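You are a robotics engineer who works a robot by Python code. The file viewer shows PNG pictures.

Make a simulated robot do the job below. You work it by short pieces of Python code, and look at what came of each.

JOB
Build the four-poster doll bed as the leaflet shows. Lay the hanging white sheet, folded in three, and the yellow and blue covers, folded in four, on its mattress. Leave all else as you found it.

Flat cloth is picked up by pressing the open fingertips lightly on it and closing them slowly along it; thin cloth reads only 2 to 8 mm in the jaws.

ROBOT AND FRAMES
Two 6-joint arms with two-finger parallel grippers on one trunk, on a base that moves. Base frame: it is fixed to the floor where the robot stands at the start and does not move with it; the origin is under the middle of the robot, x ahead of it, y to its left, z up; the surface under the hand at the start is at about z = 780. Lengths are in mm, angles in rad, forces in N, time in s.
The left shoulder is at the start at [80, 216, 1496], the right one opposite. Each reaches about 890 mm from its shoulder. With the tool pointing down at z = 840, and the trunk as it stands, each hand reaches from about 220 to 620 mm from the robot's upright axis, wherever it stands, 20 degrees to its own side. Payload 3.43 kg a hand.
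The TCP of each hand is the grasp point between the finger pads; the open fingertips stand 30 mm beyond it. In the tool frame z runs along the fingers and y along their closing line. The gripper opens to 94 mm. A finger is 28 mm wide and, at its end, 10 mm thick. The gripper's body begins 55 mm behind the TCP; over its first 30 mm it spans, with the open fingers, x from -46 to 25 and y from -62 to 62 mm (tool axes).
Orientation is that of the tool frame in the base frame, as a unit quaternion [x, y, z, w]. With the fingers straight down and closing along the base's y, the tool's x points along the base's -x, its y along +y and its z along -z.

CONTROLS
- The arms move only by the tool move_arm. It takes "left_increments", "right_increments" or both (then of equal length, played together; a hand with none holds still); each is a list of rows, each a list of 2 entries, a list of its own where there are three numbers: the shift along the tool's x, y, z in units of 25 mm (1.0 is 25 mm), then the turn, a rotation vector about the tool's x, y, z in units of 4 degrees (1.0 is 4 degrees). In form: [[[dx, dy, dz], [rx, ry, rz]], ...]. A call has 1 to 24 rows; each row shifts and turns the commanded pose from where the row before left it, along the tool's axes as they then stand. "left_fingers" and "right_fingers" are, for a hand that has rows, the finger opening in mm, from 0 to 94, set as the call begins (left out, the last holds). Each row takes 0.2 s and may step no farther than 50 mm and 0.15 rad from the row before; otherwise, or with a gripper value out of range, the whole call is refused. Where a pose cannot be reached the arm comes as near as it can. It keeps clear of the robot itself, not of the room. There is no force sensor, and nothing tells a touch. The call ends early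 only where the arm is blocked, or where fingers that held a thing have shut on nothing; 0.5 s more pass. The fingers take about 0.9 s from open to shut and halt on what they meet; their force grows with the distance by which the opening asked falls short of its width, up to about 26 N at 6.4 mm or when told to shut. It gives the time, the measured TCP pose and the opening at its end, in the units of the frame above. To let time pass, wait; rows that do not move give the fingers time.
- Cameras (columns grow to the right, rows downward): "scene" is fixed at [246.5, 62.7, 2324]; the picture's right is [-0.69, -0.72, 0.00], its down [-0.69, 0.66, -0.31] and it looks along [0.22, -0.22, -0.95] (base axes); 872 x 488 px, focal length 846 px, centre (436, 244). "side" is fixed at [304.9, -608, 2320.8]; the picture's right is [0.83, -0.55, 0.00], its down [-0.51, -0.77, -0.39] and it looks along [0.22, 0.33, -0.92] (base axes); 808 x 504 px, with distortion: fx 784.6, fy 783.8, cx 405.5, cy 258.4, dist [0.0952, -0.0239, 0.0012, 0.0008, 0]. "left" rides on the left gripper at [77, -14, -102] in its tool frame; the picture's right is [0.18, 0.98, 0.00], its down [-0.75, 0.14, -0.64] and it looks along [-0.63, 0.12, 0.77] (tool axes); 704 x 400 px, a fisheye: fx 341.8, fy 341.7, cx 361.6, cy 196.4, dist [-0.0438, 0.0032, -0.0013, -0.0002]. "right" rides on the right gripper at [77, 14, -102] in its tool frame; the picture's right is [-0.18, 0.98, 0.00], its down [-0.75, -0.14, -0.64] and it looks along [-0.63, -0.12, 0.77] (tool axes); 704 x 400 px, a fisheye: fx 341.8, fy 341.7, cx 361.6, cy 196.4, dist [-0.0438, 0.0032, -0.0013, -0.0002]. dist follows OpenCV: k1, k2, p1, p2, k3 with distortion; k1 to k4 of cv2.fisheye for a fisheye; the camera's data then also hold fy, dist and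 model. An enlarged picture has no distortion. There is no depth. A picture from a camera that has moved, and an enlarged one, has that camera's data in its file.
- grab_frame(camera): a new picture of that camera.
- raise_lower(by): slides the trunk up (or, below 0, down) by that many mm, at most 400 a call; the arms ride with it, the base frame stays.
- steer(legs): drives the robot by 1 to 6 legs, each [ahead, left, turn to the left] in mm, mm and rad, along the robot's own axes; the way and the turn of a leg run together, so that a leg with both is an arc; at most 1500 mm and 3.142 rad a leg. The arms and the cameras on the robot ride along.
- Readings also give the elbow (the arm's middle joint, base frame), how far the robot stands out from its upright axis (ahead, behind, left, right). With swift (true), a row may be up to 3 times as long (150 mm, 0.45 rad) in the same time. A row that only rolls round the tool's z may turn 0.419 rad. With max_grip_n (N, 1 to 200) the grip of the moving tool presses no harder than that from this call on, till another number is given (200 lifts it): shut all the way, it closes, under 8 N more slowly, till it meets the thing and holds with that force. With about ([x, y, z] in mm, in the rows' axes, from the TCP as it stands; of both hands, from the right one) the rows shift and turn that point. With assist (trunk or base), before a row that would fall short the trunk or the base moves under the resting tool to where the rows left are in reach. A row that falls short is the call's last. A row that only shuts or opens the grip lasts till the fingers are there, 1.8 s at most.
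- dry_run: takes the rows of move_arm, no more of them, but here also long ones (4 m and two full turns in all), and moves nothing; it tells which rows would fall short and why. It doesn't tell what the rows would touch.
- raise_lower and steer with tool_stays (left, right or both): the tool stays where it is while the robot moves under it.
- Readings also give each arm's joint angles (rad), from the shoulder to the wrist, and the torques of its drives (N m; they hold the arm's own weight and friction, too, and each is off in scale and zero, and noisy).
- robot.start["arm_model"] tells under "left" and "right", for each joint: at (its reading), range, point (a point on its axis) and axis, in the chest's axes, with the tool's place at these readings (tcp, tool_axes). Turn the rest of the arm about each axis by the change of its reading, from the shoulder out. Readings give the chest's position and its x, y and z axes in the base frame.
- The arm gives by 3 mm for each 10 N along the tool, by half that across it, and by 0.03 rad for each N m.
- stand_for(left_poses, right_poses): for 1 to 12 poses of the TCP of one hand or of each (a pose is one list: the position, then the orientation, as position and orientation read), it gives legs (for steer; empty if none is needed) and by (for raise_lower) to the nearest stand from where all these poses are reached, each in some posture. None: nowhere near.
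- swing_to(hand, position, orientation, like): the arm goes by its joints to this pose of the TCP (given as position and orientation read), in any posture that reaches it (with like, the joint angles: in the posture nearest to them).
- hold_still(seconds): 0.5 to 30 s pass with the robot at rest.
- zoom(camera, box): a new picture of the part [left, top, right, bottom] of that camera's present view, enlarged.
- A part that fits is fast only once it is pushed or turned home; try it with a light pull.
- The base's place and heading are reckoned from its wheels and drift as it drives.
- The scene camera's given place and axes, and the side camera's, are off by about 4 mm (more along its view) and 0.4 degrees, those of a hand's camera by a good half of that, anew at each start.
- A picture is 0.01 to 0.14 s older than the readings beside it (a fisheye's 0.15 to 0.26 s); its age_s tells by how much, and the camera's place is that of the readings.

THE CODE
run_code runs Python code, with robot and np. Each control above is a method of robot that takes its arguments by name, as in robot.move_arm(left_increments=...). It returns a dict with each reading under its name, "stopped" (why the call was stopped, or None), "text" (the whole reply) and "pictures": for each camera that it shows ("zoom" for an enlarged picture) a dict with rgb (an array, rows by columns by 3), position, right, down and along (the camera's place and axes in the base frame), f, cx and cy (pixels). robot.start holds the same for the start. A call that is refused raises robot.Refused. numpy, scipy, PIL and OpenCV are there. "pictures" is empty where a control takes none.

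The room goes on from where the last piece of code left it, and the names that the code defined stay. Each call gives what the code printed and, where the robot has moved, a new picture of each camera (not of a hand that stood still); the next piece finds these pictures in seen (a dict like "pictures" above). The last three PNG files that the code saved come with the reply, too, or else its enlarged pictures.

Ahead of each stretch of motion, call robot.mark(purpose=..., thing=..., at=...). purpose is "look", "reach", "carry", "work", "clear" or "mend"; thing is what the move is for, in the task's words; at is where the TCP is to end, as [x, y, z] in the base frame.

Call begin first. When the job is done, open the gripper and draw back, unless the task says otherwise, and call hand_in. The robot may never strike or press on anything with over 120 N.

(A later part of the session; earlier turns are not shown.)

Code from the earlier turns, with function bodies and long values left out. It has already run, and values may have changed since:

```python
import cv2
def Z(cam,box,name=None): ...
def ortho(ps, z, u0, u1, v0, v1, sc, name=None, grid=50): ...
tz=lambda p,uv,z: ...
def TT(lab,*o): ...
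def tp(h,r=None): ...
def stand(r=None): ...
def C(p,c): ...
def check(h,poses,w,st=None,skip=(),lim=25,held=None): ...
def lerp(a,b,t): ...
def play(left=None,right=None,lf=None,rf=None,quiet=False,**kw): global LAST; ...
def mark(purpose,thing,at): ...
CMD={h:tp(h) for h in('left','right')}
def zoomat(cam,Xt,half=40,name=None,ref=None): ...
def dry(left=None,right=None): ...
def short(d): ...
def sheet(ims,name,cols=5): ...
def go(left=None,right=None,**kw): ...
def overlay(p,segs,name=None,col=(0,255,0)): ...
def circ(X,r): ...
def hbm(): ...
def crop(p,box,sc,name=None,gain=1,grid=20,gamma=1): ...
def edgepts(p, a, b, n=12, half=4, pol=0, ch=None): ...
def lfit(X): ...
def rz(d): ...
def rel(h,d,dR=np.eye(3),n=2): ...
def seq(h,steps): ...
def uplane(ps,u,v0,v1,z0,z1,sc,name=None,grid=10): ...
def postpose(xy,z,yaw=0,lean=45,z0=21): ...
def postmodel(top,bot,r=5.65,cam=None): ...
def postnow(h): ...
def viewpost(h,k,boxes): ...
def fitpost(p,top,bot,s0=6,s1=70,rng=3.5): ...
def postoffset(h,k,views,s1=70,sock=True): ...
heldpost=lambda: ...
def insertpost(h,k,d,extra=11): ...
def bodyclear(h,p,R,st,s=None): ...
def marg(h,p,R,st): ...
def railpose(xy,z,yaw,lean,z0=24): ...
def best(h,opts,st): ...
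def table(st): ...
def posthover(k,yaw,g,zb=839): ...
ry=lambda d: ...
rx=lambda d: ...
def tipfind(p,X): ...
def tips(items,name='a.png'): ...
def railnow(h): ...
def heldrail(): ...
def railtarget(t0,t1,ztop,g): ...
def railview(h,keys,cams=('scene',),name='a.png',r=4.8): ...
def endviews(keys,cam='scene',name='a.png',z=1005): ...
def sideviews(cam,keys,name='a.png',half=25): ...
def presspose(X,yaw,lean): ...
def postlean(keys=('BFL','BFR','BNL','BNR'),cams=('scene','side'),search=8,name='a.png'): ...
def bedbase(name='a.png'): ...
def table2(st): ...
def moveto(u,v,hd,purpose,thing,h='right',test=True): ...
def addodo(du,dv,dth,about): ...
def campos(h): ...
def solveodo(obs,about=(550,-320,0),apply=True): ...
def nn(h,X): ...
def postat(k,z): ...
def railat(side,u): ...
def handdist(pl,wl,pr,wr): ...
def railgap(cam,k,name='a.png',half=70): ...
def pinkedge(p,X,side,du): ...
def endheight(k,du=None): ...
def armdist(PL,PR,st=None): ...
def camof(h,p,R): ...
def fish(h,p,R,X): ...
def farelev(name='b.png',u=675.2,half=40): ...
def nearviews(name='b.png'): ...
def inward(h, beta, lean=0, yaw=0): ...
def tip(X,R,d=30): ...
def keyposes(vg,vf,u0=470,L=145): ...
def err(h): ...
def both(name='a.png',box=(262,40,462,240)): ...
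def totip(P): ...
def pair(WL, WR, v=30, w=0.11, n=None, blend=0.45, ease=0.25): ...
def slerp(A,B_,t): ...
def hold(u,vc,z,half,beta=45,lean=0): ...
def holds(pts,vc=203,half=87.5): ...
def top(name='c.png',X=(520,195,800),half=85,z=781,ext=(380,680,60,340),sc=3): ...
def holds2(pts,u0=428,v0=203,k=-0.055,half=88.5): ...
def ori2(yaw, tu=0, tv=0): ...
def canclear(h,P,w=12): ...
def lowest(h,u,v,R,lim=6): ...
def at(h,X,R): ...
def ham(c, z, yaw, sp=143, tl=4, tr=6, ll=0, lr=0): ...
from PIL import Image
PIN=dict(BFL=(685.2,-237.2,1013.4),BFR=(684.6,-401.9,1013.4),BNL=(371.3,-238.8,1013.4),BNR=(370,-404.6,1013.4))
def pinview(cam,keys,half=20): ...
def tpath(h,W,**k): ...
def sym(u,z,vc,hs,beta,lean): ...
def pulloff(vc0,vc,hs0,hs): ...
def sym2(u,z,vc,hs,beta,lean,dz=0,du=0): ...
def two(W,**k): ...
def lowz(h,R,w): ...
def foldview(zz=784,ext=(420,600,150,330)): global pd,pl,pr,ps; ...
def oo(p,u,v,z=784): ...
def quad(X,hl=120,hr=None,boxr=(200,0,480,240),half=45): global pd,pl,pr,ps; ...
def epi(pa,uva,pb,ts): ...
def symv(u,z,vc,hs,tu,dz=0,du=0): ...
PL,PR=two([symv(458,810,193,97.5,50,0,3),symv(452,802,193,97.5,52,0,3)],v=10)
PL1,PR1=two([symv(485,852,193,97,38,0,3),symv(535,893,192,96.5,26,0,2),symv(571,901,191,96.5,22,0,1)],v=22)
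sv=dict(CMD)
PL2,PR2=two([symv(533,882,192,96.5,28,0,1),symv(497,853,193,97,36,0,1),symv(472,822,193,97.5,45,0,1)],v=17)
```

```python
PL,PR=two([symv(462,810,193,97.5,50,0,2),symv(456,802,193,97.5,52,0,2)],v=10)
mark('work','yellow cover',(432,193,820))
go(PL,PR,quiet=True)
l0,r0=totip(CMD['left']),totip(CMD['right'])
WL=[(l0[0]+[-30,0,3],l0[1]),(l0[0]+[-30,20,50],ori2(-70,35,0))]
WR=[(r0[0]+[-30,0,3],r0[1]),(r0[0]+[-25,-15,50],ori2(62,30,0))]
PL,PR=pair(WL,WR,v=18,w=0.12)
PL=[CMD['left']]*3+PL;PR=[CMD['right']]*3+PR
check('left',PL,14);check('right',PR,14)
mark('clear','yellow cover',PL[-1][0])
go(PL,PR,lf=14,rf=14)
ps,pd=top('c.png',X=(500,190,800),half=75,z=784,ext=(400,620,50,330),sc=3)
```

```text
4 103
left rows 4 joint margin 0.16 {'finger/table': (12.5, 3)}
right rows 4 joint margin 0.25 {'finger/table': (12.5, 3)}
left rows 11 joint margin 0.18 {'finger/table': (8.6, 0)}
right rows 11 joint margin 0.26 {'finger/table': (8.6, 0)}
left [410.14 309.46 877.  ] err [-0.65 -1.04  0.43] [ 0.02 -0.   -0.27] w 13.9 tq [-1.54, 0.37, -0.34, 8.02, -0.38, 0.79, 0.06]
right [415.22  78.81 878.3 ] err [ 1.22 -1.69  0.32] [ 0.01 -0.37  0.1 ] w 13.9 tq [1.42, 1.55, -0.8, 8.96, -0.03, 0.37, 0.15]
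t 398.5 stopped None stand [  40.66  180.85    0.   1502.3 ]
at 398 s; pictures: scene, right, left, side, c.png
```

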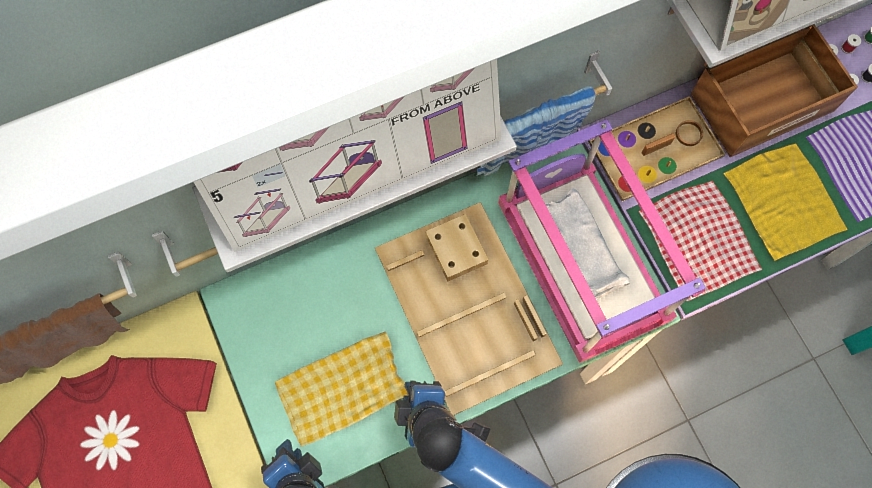

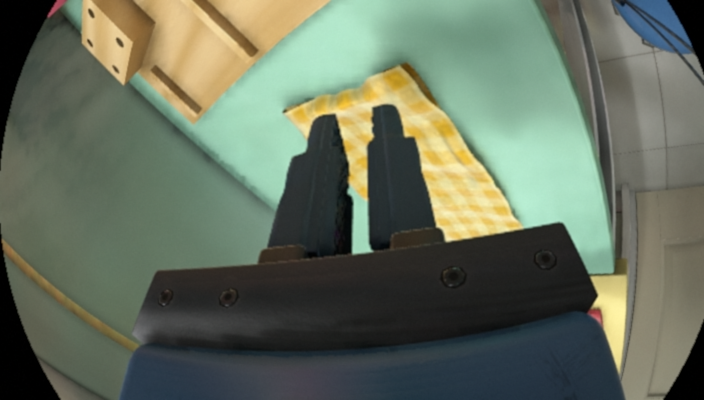

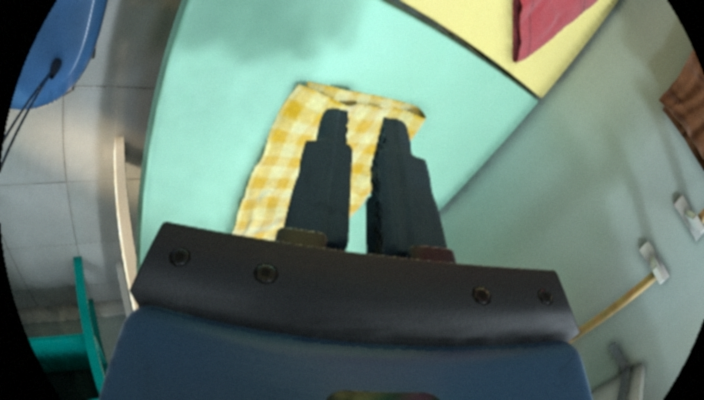

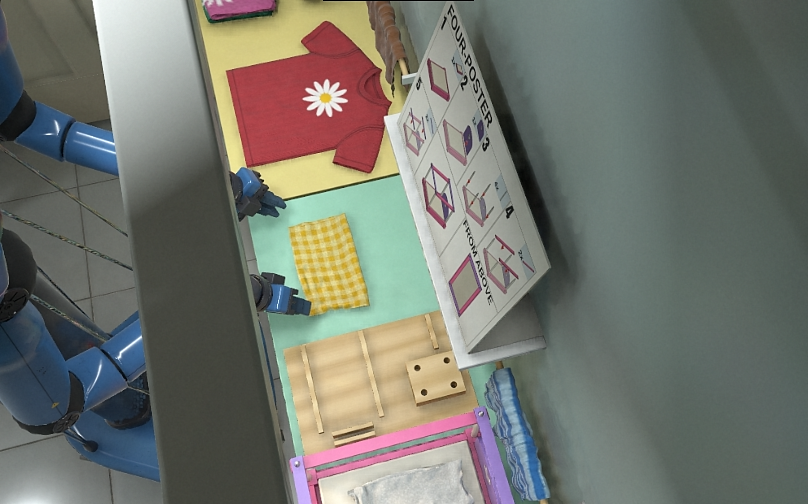

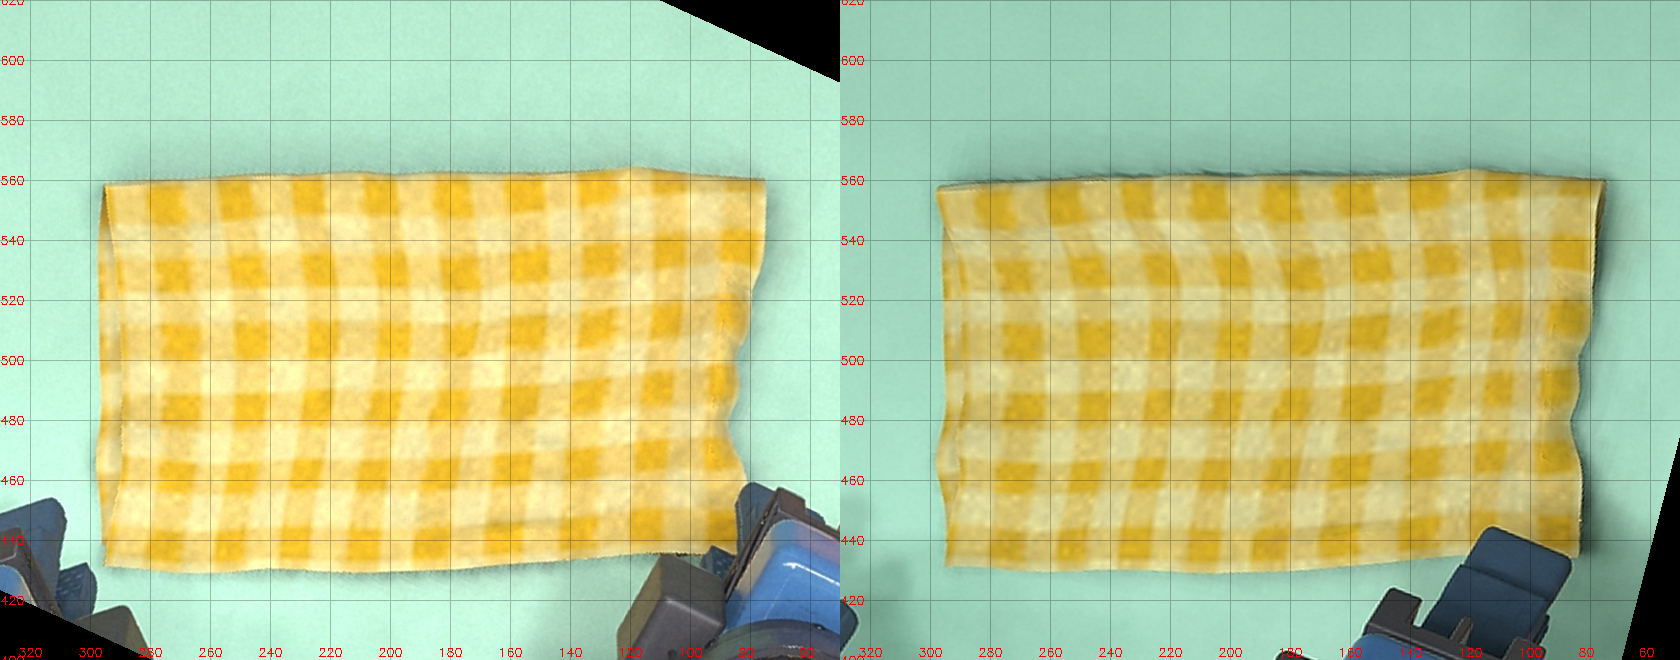

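```python
Rp=inward('right',87.7,0,-2)
PR=tpath('right',[((480,92,845),slerp(totip(CMD['right'])[1],Rp,0.75)),((497,97,812),Rp),((497,97,797),Rp)],v=20,w=0.13)
check('right',PR,42)
mark('reach','yellow cover',(497,97,811))
go(None,PR,rf=42)
pr=C(Z('right',(252,20,472,220)),'right');pd=C(zoomat('side',(497,85,785),25),'side')
sheet([ortho([pr],783,430,580,40,190,4,None,10),cv2.resize(pr['rgb'],(600,600)),ortho([pd],783,430,580,40,190,4,None,10)],'a.png',3)
```

```text
right rows 13 joint margin 0.56 {'finger/table': (15.8, 12)}
left [410.14 309.46 877.  ] err [-0.65 -1.04  0.43] [ 0.02 -0.   -0.27] w 13.9 tq [-0.87, 0.72, -0.26, 8.31, -0.38, 0.64, 0.02]
right [498.17  94.07 827.8 ] err [ 1.21 -1.73  0.82] [-0.05 -0.29  0.13] w 41.8 tq [1.18, 12.17, -0.56, 7.92, 0.39, -0.15, 0.22]
t 401.4 stopped None stand [  40.66  180.85    0.   1502.3 ]
at 401 s; pictures: scene, right, side, a.png
```

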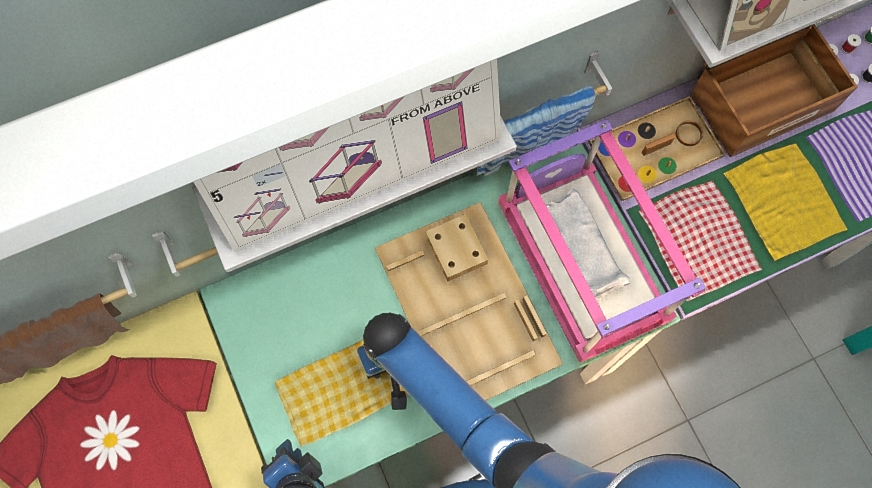

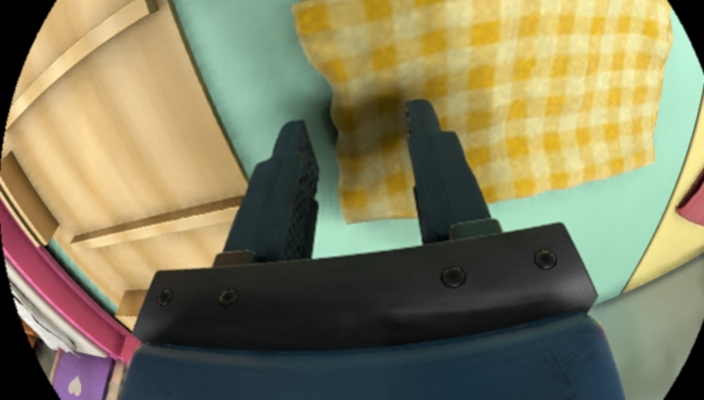

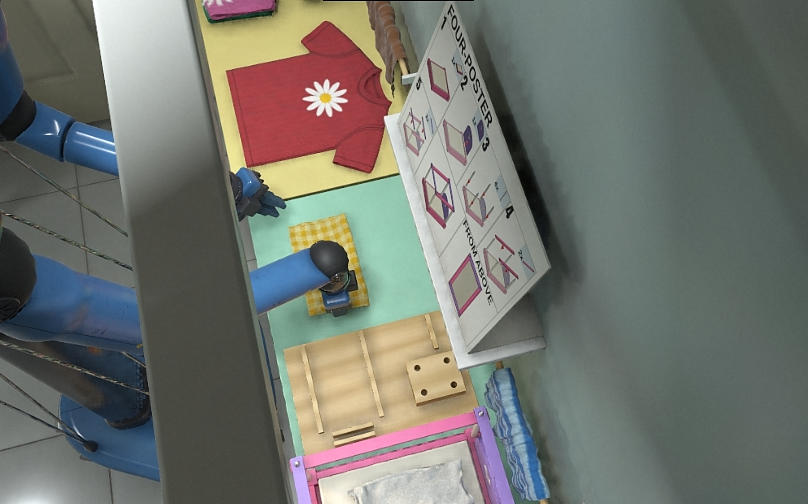

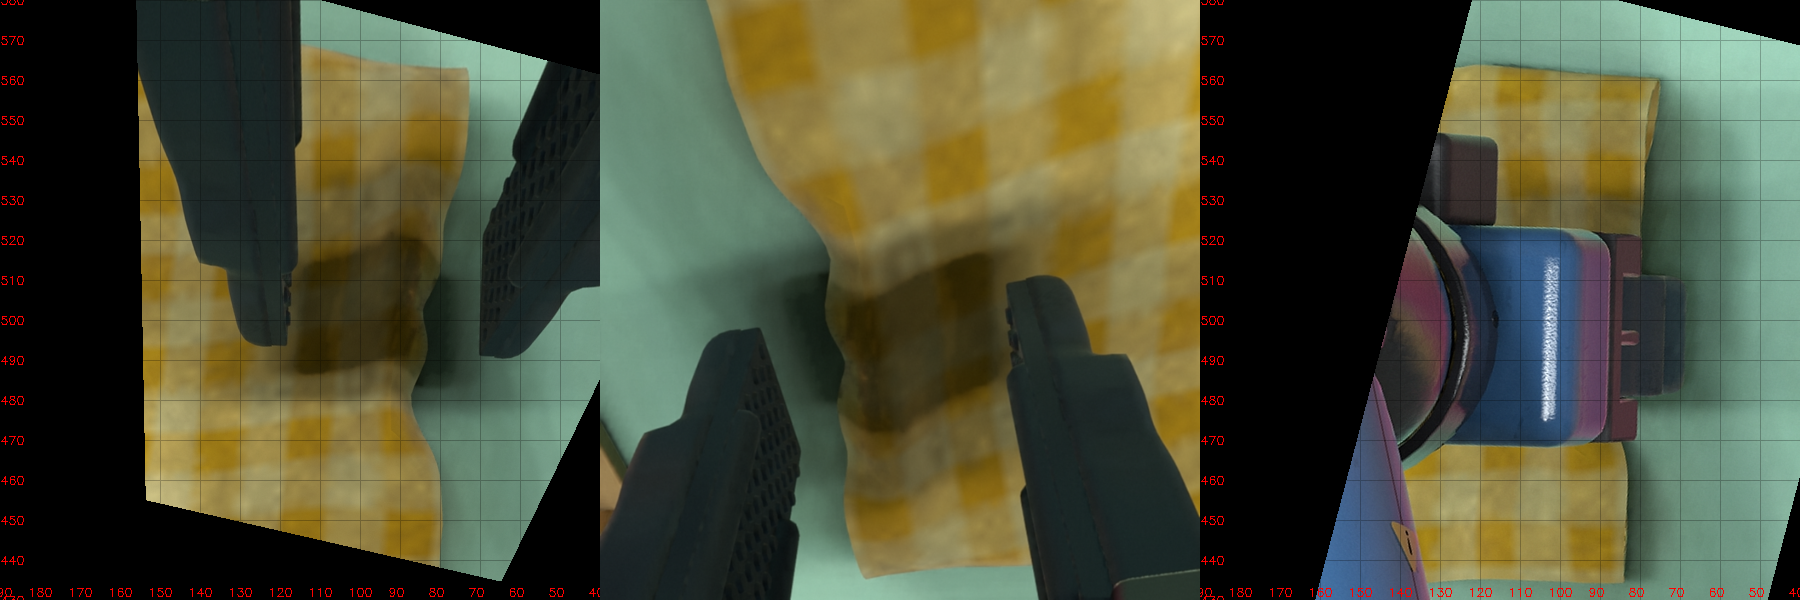

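```python
PR=tpath('right',[((496,100,779.4),Rp)],v=7)
go(None,PR)
a=Z('right',(252,20,472,220));Image.fromarray(a['rgb']).save('a.png')
```

```text
left [409.99 309.62 877.  ] err [-0.81 -0.88  0.43] [ 0.02 -0.   -0.27] w 13.9 tq [-0.87, 0.81, -0.12, 8.1, -0.39, 0.76, 0.0]
right [497.91  97.36 811.5 ] err [ 1.96 -1.44  2.12] [-0.16 -0.31  0.13] w 41.8 tq [-0.06, 11.77, -0.72, 6.44, 0.43, 0.19, 0.25]
t 402.4 stopped None stand [  40.38  181.07    0.   1502.4 ]
at 402 s; pictures: scene, right, side, a.png
```

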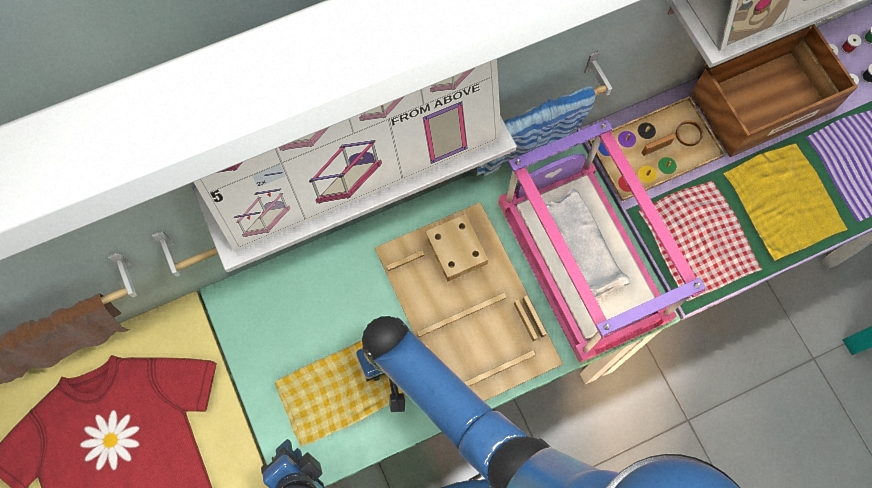

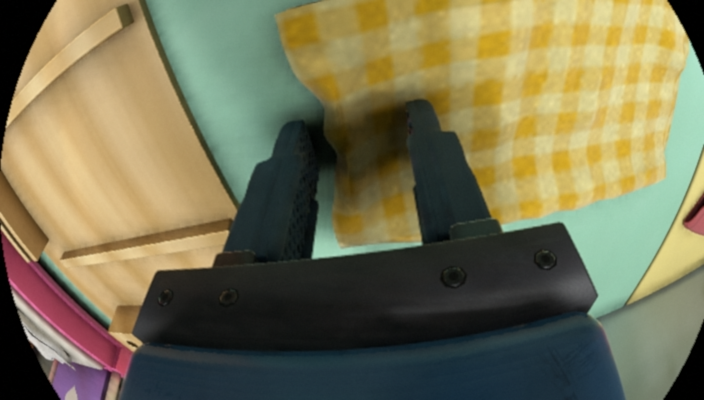

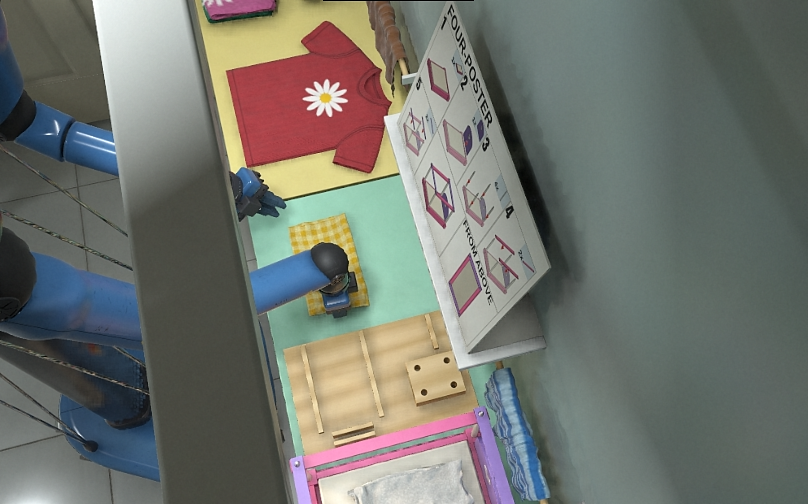

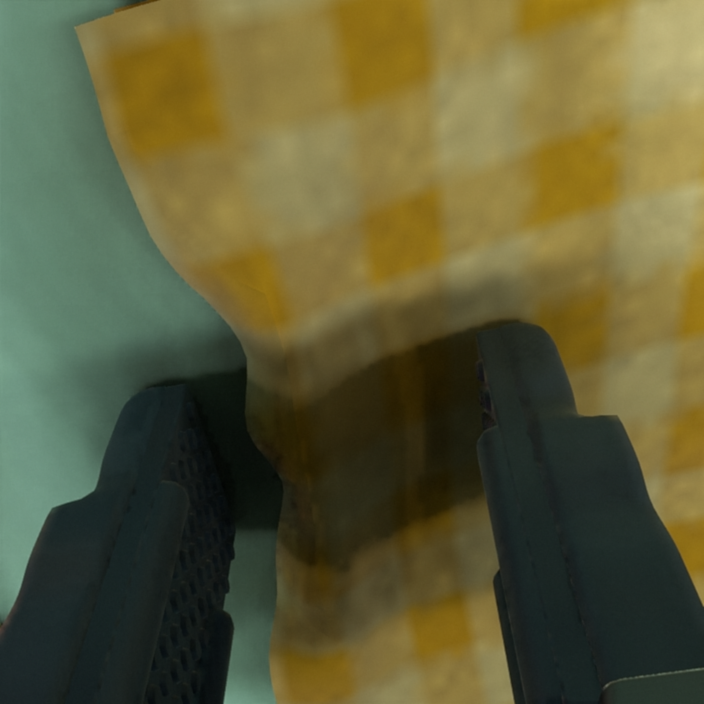

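```python
a=tip((496.3,111,779.1),inward('right',86.7,0,-2));b=tip((496.6,119,778.9),inward('right',85.3,0,-2))
play(None,[lerp(CMD['right'],a,0.6),a],rf=20)
p1=Z('right',(252,20,472,220))
play(None,[lerp(a,b,0.6),b,b],rf=0)
p2=Z('right',(252,20,472,220))
sheet([p1['rgb'],p2['rgb']],'b.png',2)
PR=tpath('right',[((497,123,800),inward('right',83,0,-2)),((497,140,840),inward('right',80,0,-2)),((497,150,885),inward('right',78,4,-4))],v=18)
mark('carry','yellow cover',(500,-316,910))
go(None,PR)
quad((497,150,840),140,half=45)
```

```text
left [410.21 309.9  877.  ] err [-0.59 -0.6   0.43] [ 0.02 -0.   -0.27] w 13.9 tq [-0.7, 0.32, -0.46, 8.5, -0.36, 0.71, -0.01]
right [497.96 107.92 811.4 ] err [ 1.72 -1.35  2.35] [-0.23 -0.25  0.13] w 19.9 tq [0.72, 11.68, -0.73, 7.01, 0.73, 0.3, 0.18]
t 403.4 stopped None stand [  40.35  181.16    0.   1502.2 ]
left [410.24 309.81 877.  ] err [-0.55 -0.69  0.43] [ 0.02 -0.   -0.27] w 13.9 tq [-1.0, 0.7, -0.12, 8.57, -0.38, 0.67, -0.03]
right [498.48 115.8  811.6 ] err [ 1.97 -0.75  2.8 ] [ 0.02 -0.43  0.1 ] w 3.2 tq [0.36, 10.05, -0.8, 6.36, 0.61, -0.15, 0.19]
t 404.7 stopped None stand [  40.54  180.91    0.   1502.3 ]
left [410.46 309.78 876.9 ] err [-0.33 -0.72  0.33] [ 0.02 -0.   -0.27] w 13.9 tq [-0.78, 0.48, -0.54, 8.25, -0.38, 0.71, -0.01]
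right [495.78 142.42 915.9 ] err [ 1.26 -1.5   1.63] [-0.16 -0.34  0.27] w 3.0 tq [1.45, 10.09, -0.68, 8.83, 0.59, -0.02, 0.16]
t 406.8 stopped None stand [  41.01  181.07    0.   1502.3 ]
at 407 s; pictures: scene, right, side, b.png, a.png
```

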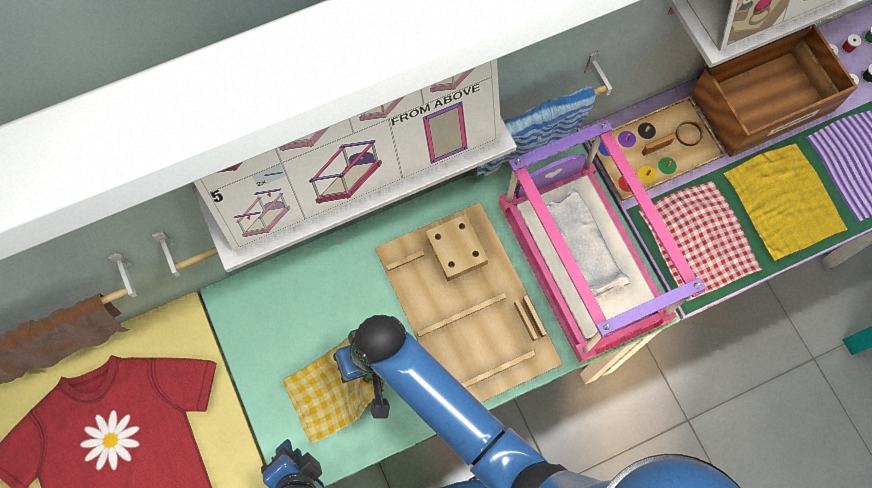

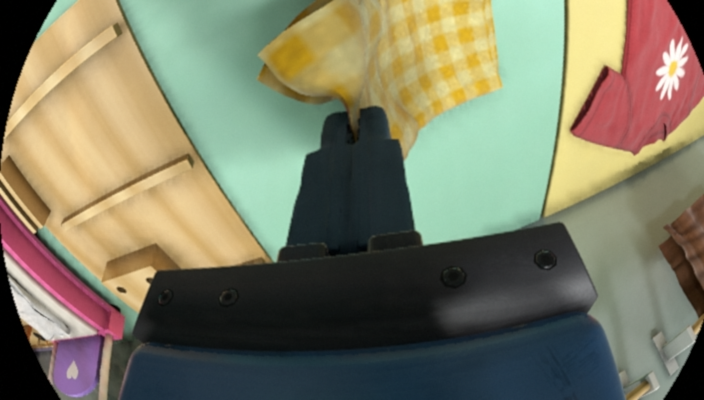

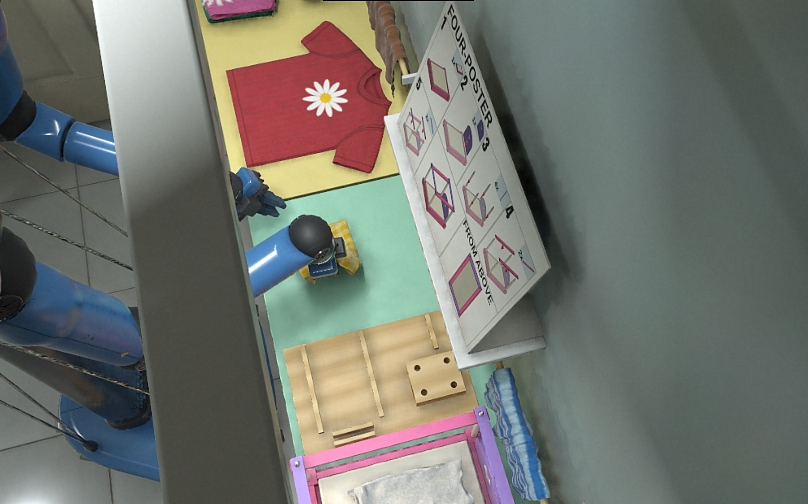

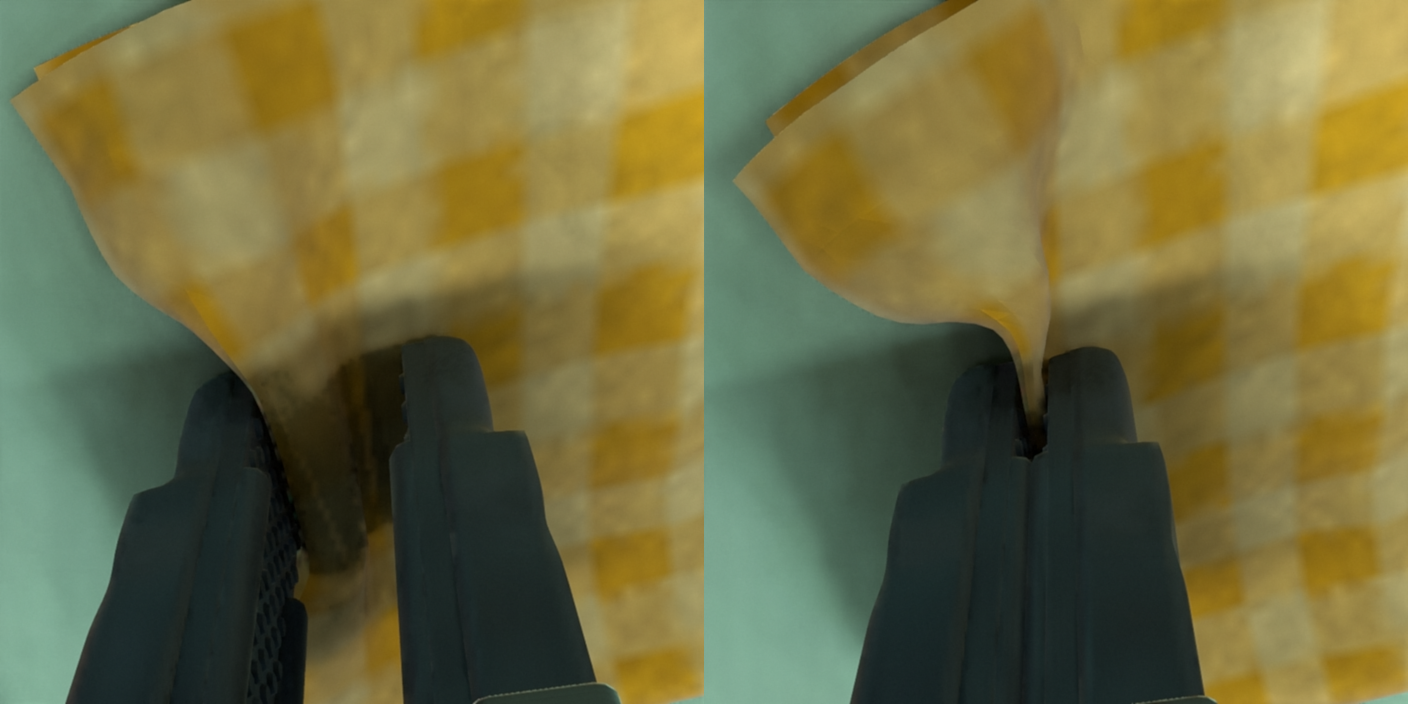

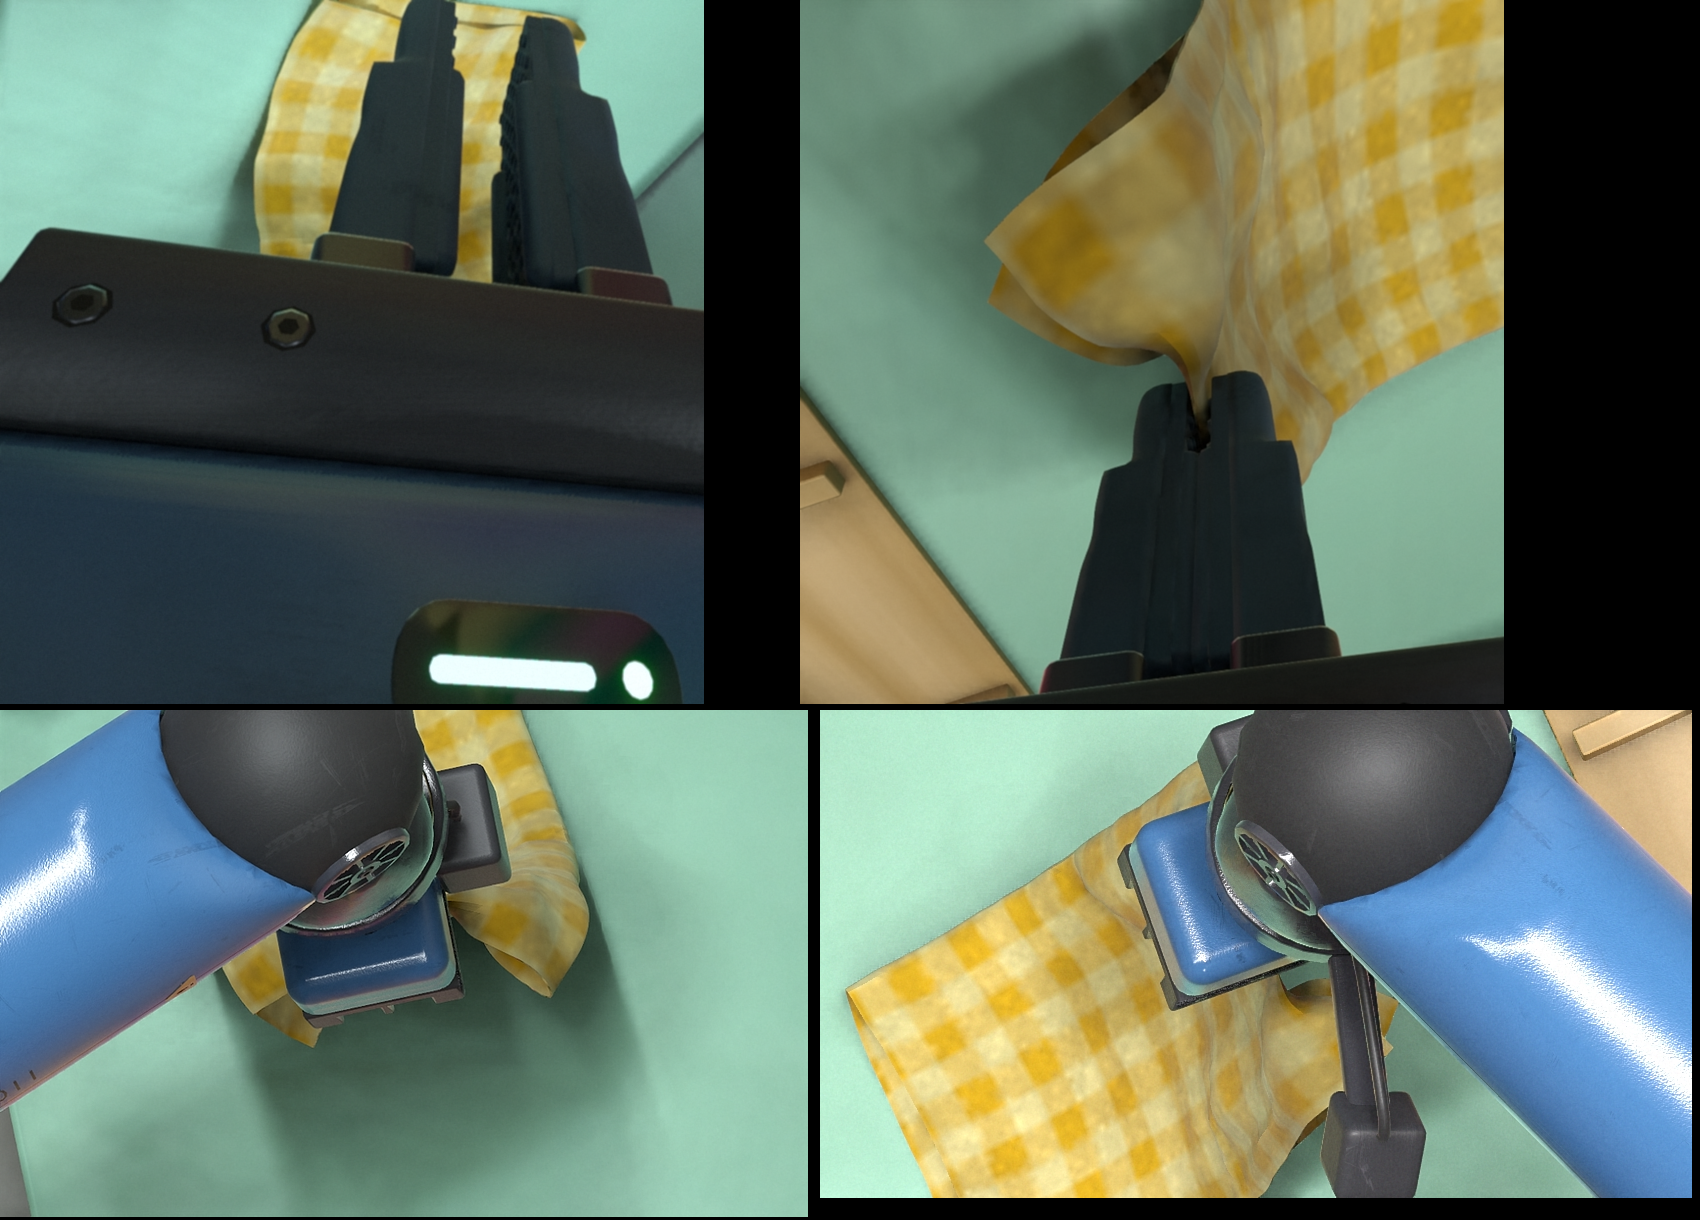

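```python
st=stand()
for P in [((530,-316,1190),ori2(-90,55,0)),((530,-316,1100),ori2(-90,35,0)),((535,-316,1030),ori2(-90,22,0)),((480,-316,985),ori2(-90,15,0)),((425,-316,935),ori2(-90,10,0)),((425,-316,925),ori2(-90,6,3)),((460,-316,905),ori2(-90,0,5)),((490,-316,882),ori2(-90,-10,6)),((490,-316,882),ori2(-90,-18,6)),((520,-316,882),ori2(-90,-10,6))]:
    Q=tip(*P);print(P[0],'%.2f'%marg('right',*Q,st),'%.0f'%canclear('right',Q,34),end=' ');check('right',[Q],20)
W=[((497,160,965),rz(-12)@inward('right',72,6,0)),((492,110,1085),ori2(-35,32,10)),((495,-80,1185),ori2(-72,52,2)),((530,-316,1190),ori2(-90,55,0))]
PR=tpath('right',W,v=30,w=0.1)
print(len(PR),short(dry(None,PR)),min(armdist([CMD['left']],PR)));check('right',PR,4)
```

```text
(530, -316, 1190) 0.42 182 right rows 1 joint margin 0.42 {}
(530, -316, 1100) 0.32 106 right rows 1 joint margin 0.32 {}
(535, -316, 1030) 0.34 60 right rows 1 joint margin 0.34 {}
(480, -316, 985) 0.32 54 right rows 1 joint margin 0.32 {}
(425, -316, 935) 0.37 -0 right rows 1 joint margin 0.37 {'finger/purN': (6.7, 0), 'body/purN': (8.4, 0)}
(425, -316, 925) 0.32 1 right rows 1 joint margin 0.32 {'finger/purN': (10.9, 0), 'body/purN': (1.2, 0)}
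(460, -316, 905) 0.34 24 right rows 1 joint margin 0.34 {'body/railR': (24.0, 0)}
(490, -316, 882) 0.39 12 right rows 1 joint margin 0.34 {'body/railR': (17.9, 0), 'cam/railL': (12.5, 0)}
(490, -316, 882) 0.13 6 right rows 1 joint margin 0.08 {'body/railR': (17.9, 0), 'cam/railL': (5.9, 0)}
(520, -316, 882) 0.20 12 right rows 1 joint margin 0.15 {'body/railR': (17.9, 0), 'cam/railL': (12.5, 0)}
29 every row is in reach 119
right rows 29 joint margin 0.01 {}
at 407 s; pictures: scene, side
```

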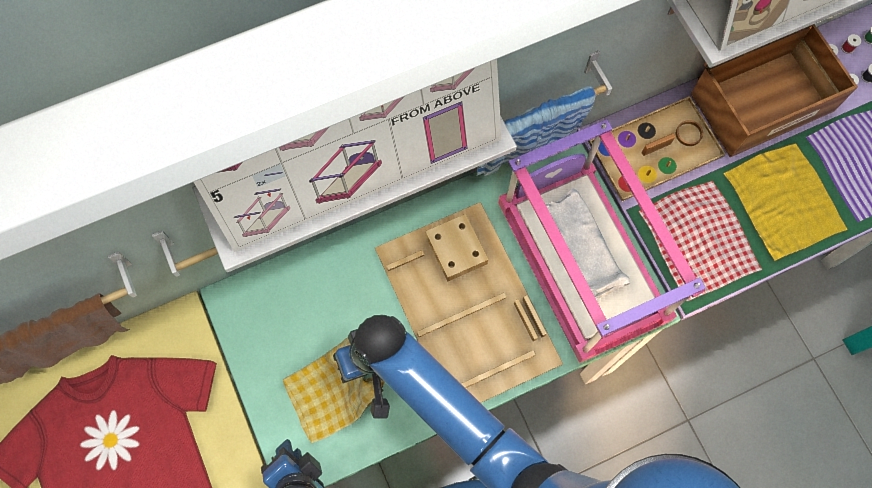

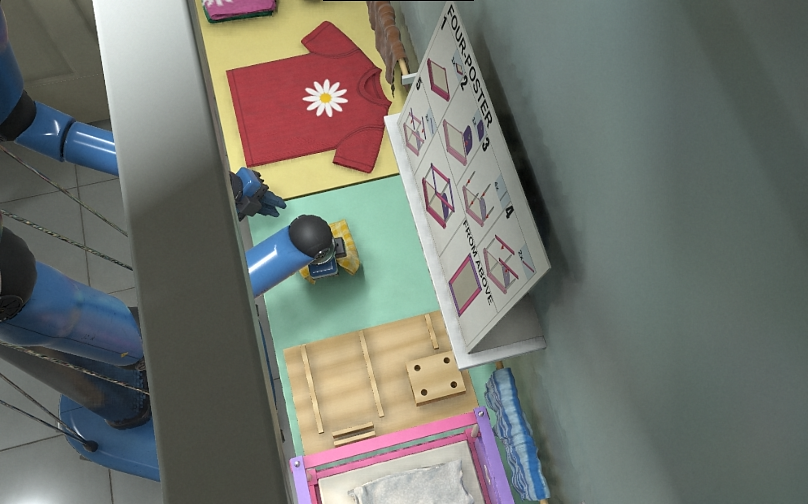

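```python
W=[((500,160,965),rz(-12)@inward('right',72,6,0)),((530,105,1090),ori2(-35,30,10)),((545,-80,1200),ori2(-72,46,2)),((525,-316,1205),ori2(-90,48,0))]
PR=tpath('right',W,v=30,w=0.1)
print(len(PR),short(dry(None,PR)),min(armdist([CMD['left']],PR)));check('right',PR,4)
mark('carry','yellow cover',(500,-316,910))
go(None,PR)
```

```text
29 every row is in reach 119
right rows 29 joint margin 0.11 {}
left [410.43 309.56 876.9 ] err [-0.36 -0.94  0.33] [ 0.02 -0.   -0.27] w 13.9 tq [-0.71, 0.85, -0.38, 8.29, -0.38, 0.67, 0.0]
right [ 503.97 -317.43 1226.3 ] err [ 1.27 -1.43  1.23] [-0.22 -0.17  0.07] w 3.0 tq [0.31, 12.35, -0.72, 7.66, 0.76, 0.86, 0.25]
t 413.9 stopped None stand [  40.92  180.72    0.   1502.3 ]
at 414 s; pictures: scene, right, side
```

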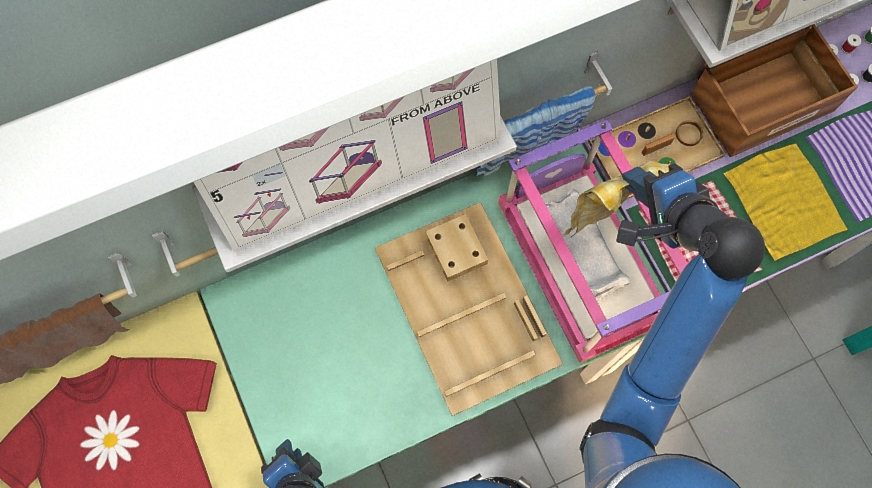

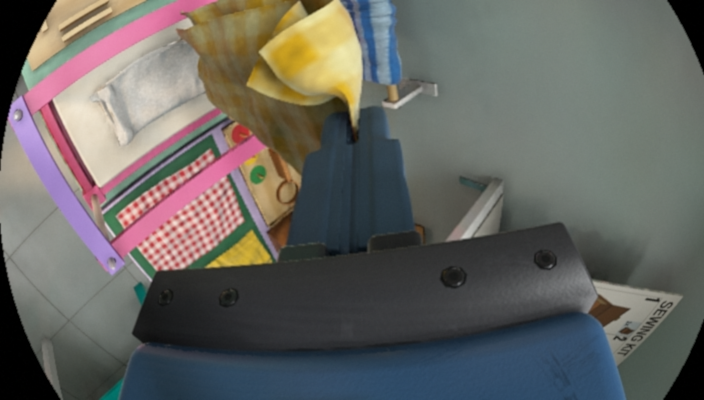

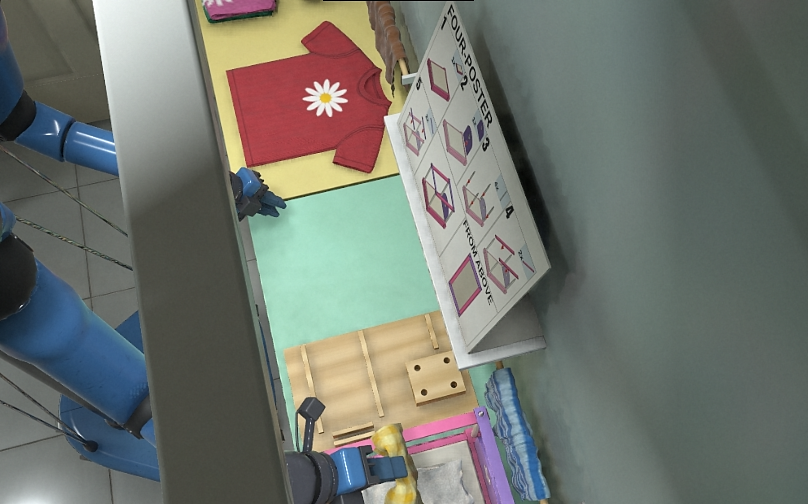

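```python
for i in range(10): robot.grab_frame(camera='scene')
quad((535,-316,1060),100,150,half=65)
```

```text
at 415 s; pictures: a.png
```

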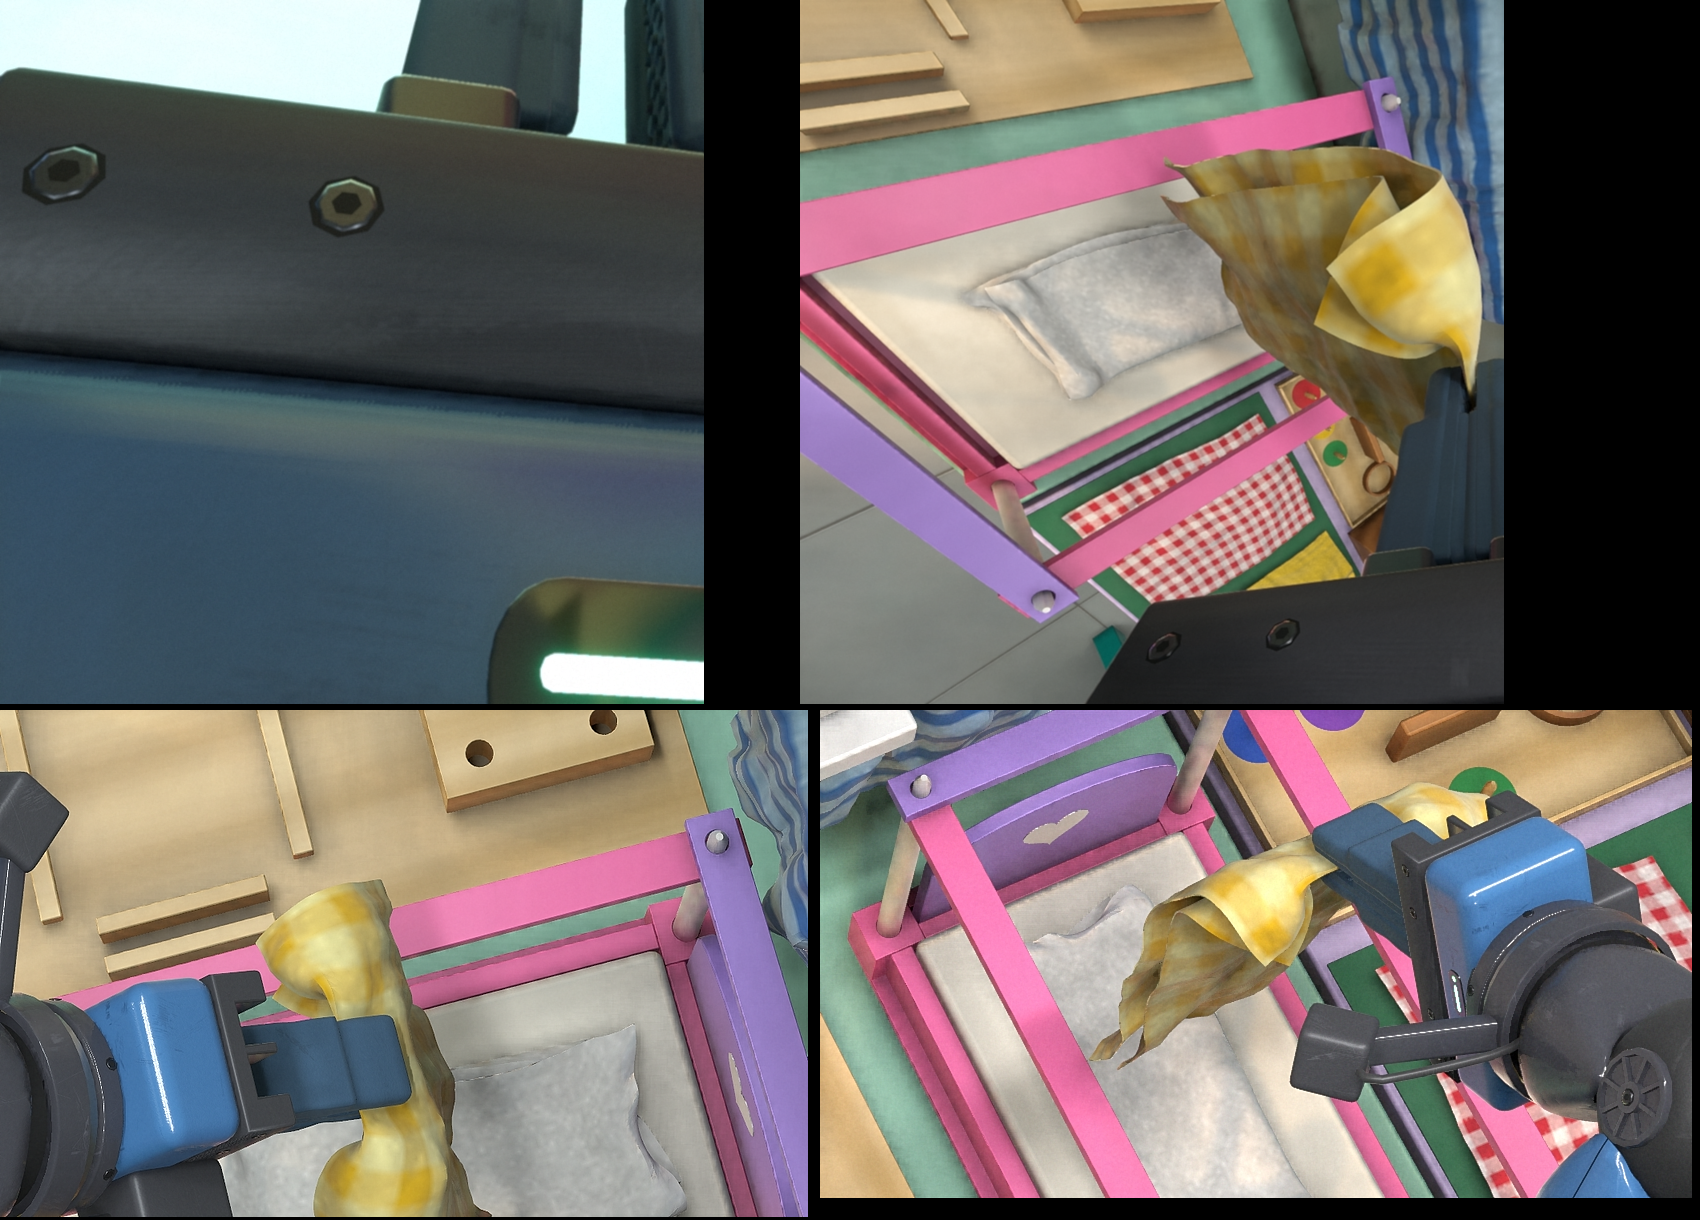

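```python
c1=TT('low-left a',(pr,(365,162)),(ps,(270,350)));c2=TT('low-left b',(pr,(362,198)),(ps,(298,360)))
print(totip(tp('right'))[0])
for uv in((422,262),(425,292),(455,335),(500,375),(545,410),(595,455)): print(uv,tz(pr,uv,c2[2]).round())
print(tz(pr,(600,101),1013.4),PIN['BFL'],tz(pr,(245,609),1013.4),PIN['BNR'])
```

```text
low-left a [ 533.35 -240.85 1022.95] [-2.6 -0.2 -0.3 -2.3]
low-left b [ 527.54 -253.46 1010.84] [-3.4  0.  -0.6 -3.2]
[ 526.33 -317.48 1206.29]
(422, 262) [[ 541. -287. 1011.]]
(425, 292) [[ 535. -301. 1011.]]
(455, 335) [[ 539. -328. 1011.]]
(500, 375) [[ 553. -362. 1011.]]
(545, 410) [[ 573. -400. 1011.]]
(595, 455) [[ 598. -459. 1011.]]
[[ 688.72 -238.3  1013.4 ]] (685.2, -237.2, 1013.4) [[ 372.28 -404.75 1013.4 ]] (370, -404.6, 1013.4)
at 415 s; pictures: none, as the robot has not moved
```

```python
W=[((525,-329,1196),ori2(-90,46,0)),((526,-328,1150),ori2(-90,36,0)),((530,-324,1090),ori2(-90,24,0)),((531,-322,1052),ori2(-90,16,0))]
PR=tpath('right',W,v=18,w=0.08)
print(len(PR));check('right',PR,4)
go(None,PR)
```

```text
12
right rows 12 joint margin 0.19 {}
left [410.52 309.59 876.9 ] err [-0.27 -0.91  0.33] [ 0.02 -0.   -0.27] w 13.9 tq [-0.82, 0.5, -0.15, 8.45, -0.33, 0.71, -0.03]
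right [ 524.32 -324.   1082.  ] err [ 1.59 -2.    1.16] [ 0.08 -0.38  0.29] w 3.0 tq [1.27, 15.81, -0.68, 8.47, 0.62, 0.09, 0.2]
t 417.6 stopped None stand [  41.01  180.75    0.   1502.3 ]
at 418 s; pictures: scene, right, side
```

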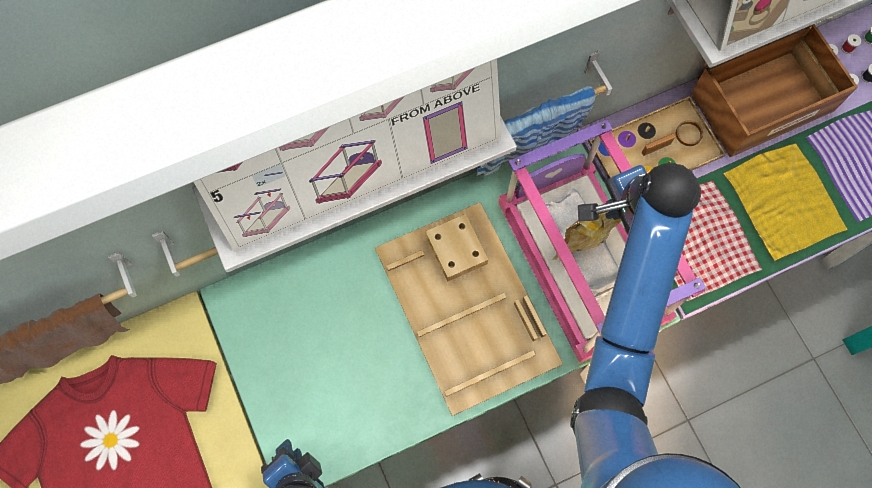

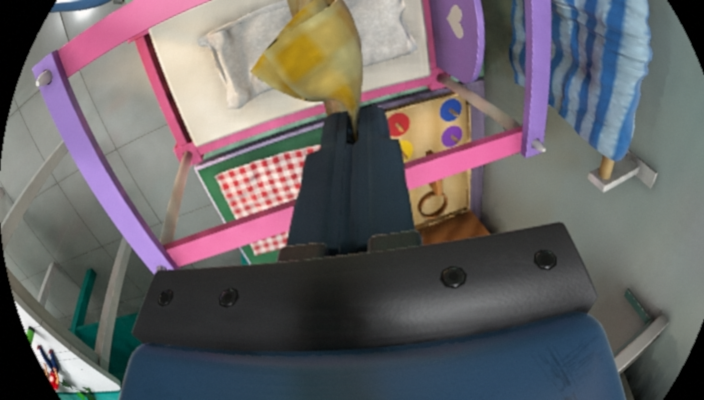

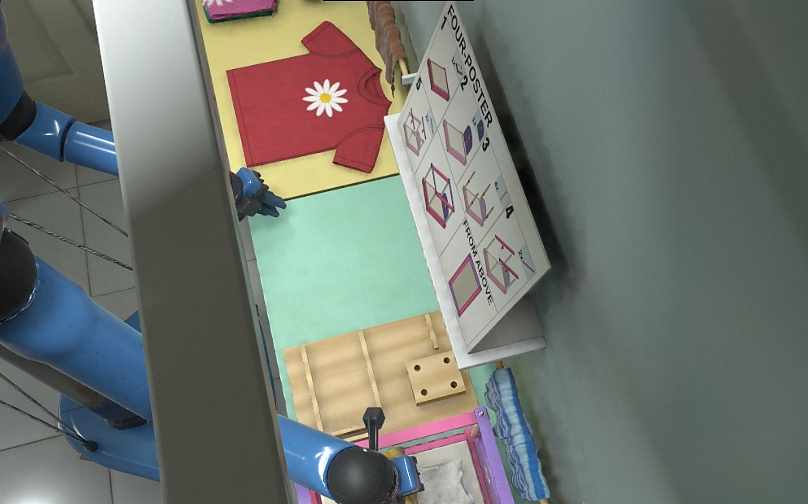

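```python
for i in range(8): robot.grab_frame(camera='scene')
def tri3(X,hr=150,half=50,boxr=None):
    global pr,pd,ps
    pr=C(Z('right',boxr) if boxr else zoomat('right',X,hr),'right');pd=C(zoomat('side',X,half*0.93),'side');ps=C(zoomat('scene',X,half),'scene')
    W=Image.new('RGB',(1600,1010))
    W.paste(Image.fromarray(pr['rgb']),(0,0));W.paste(Image.fromarray(ps['rgb']),(720,0));W.paste(Image.fromarray(pd['rgb']),(720,500));W.save('a.png')
tri3((535,-316,880),120,45)
```

```text
at 418 s; pictures: a.png
```

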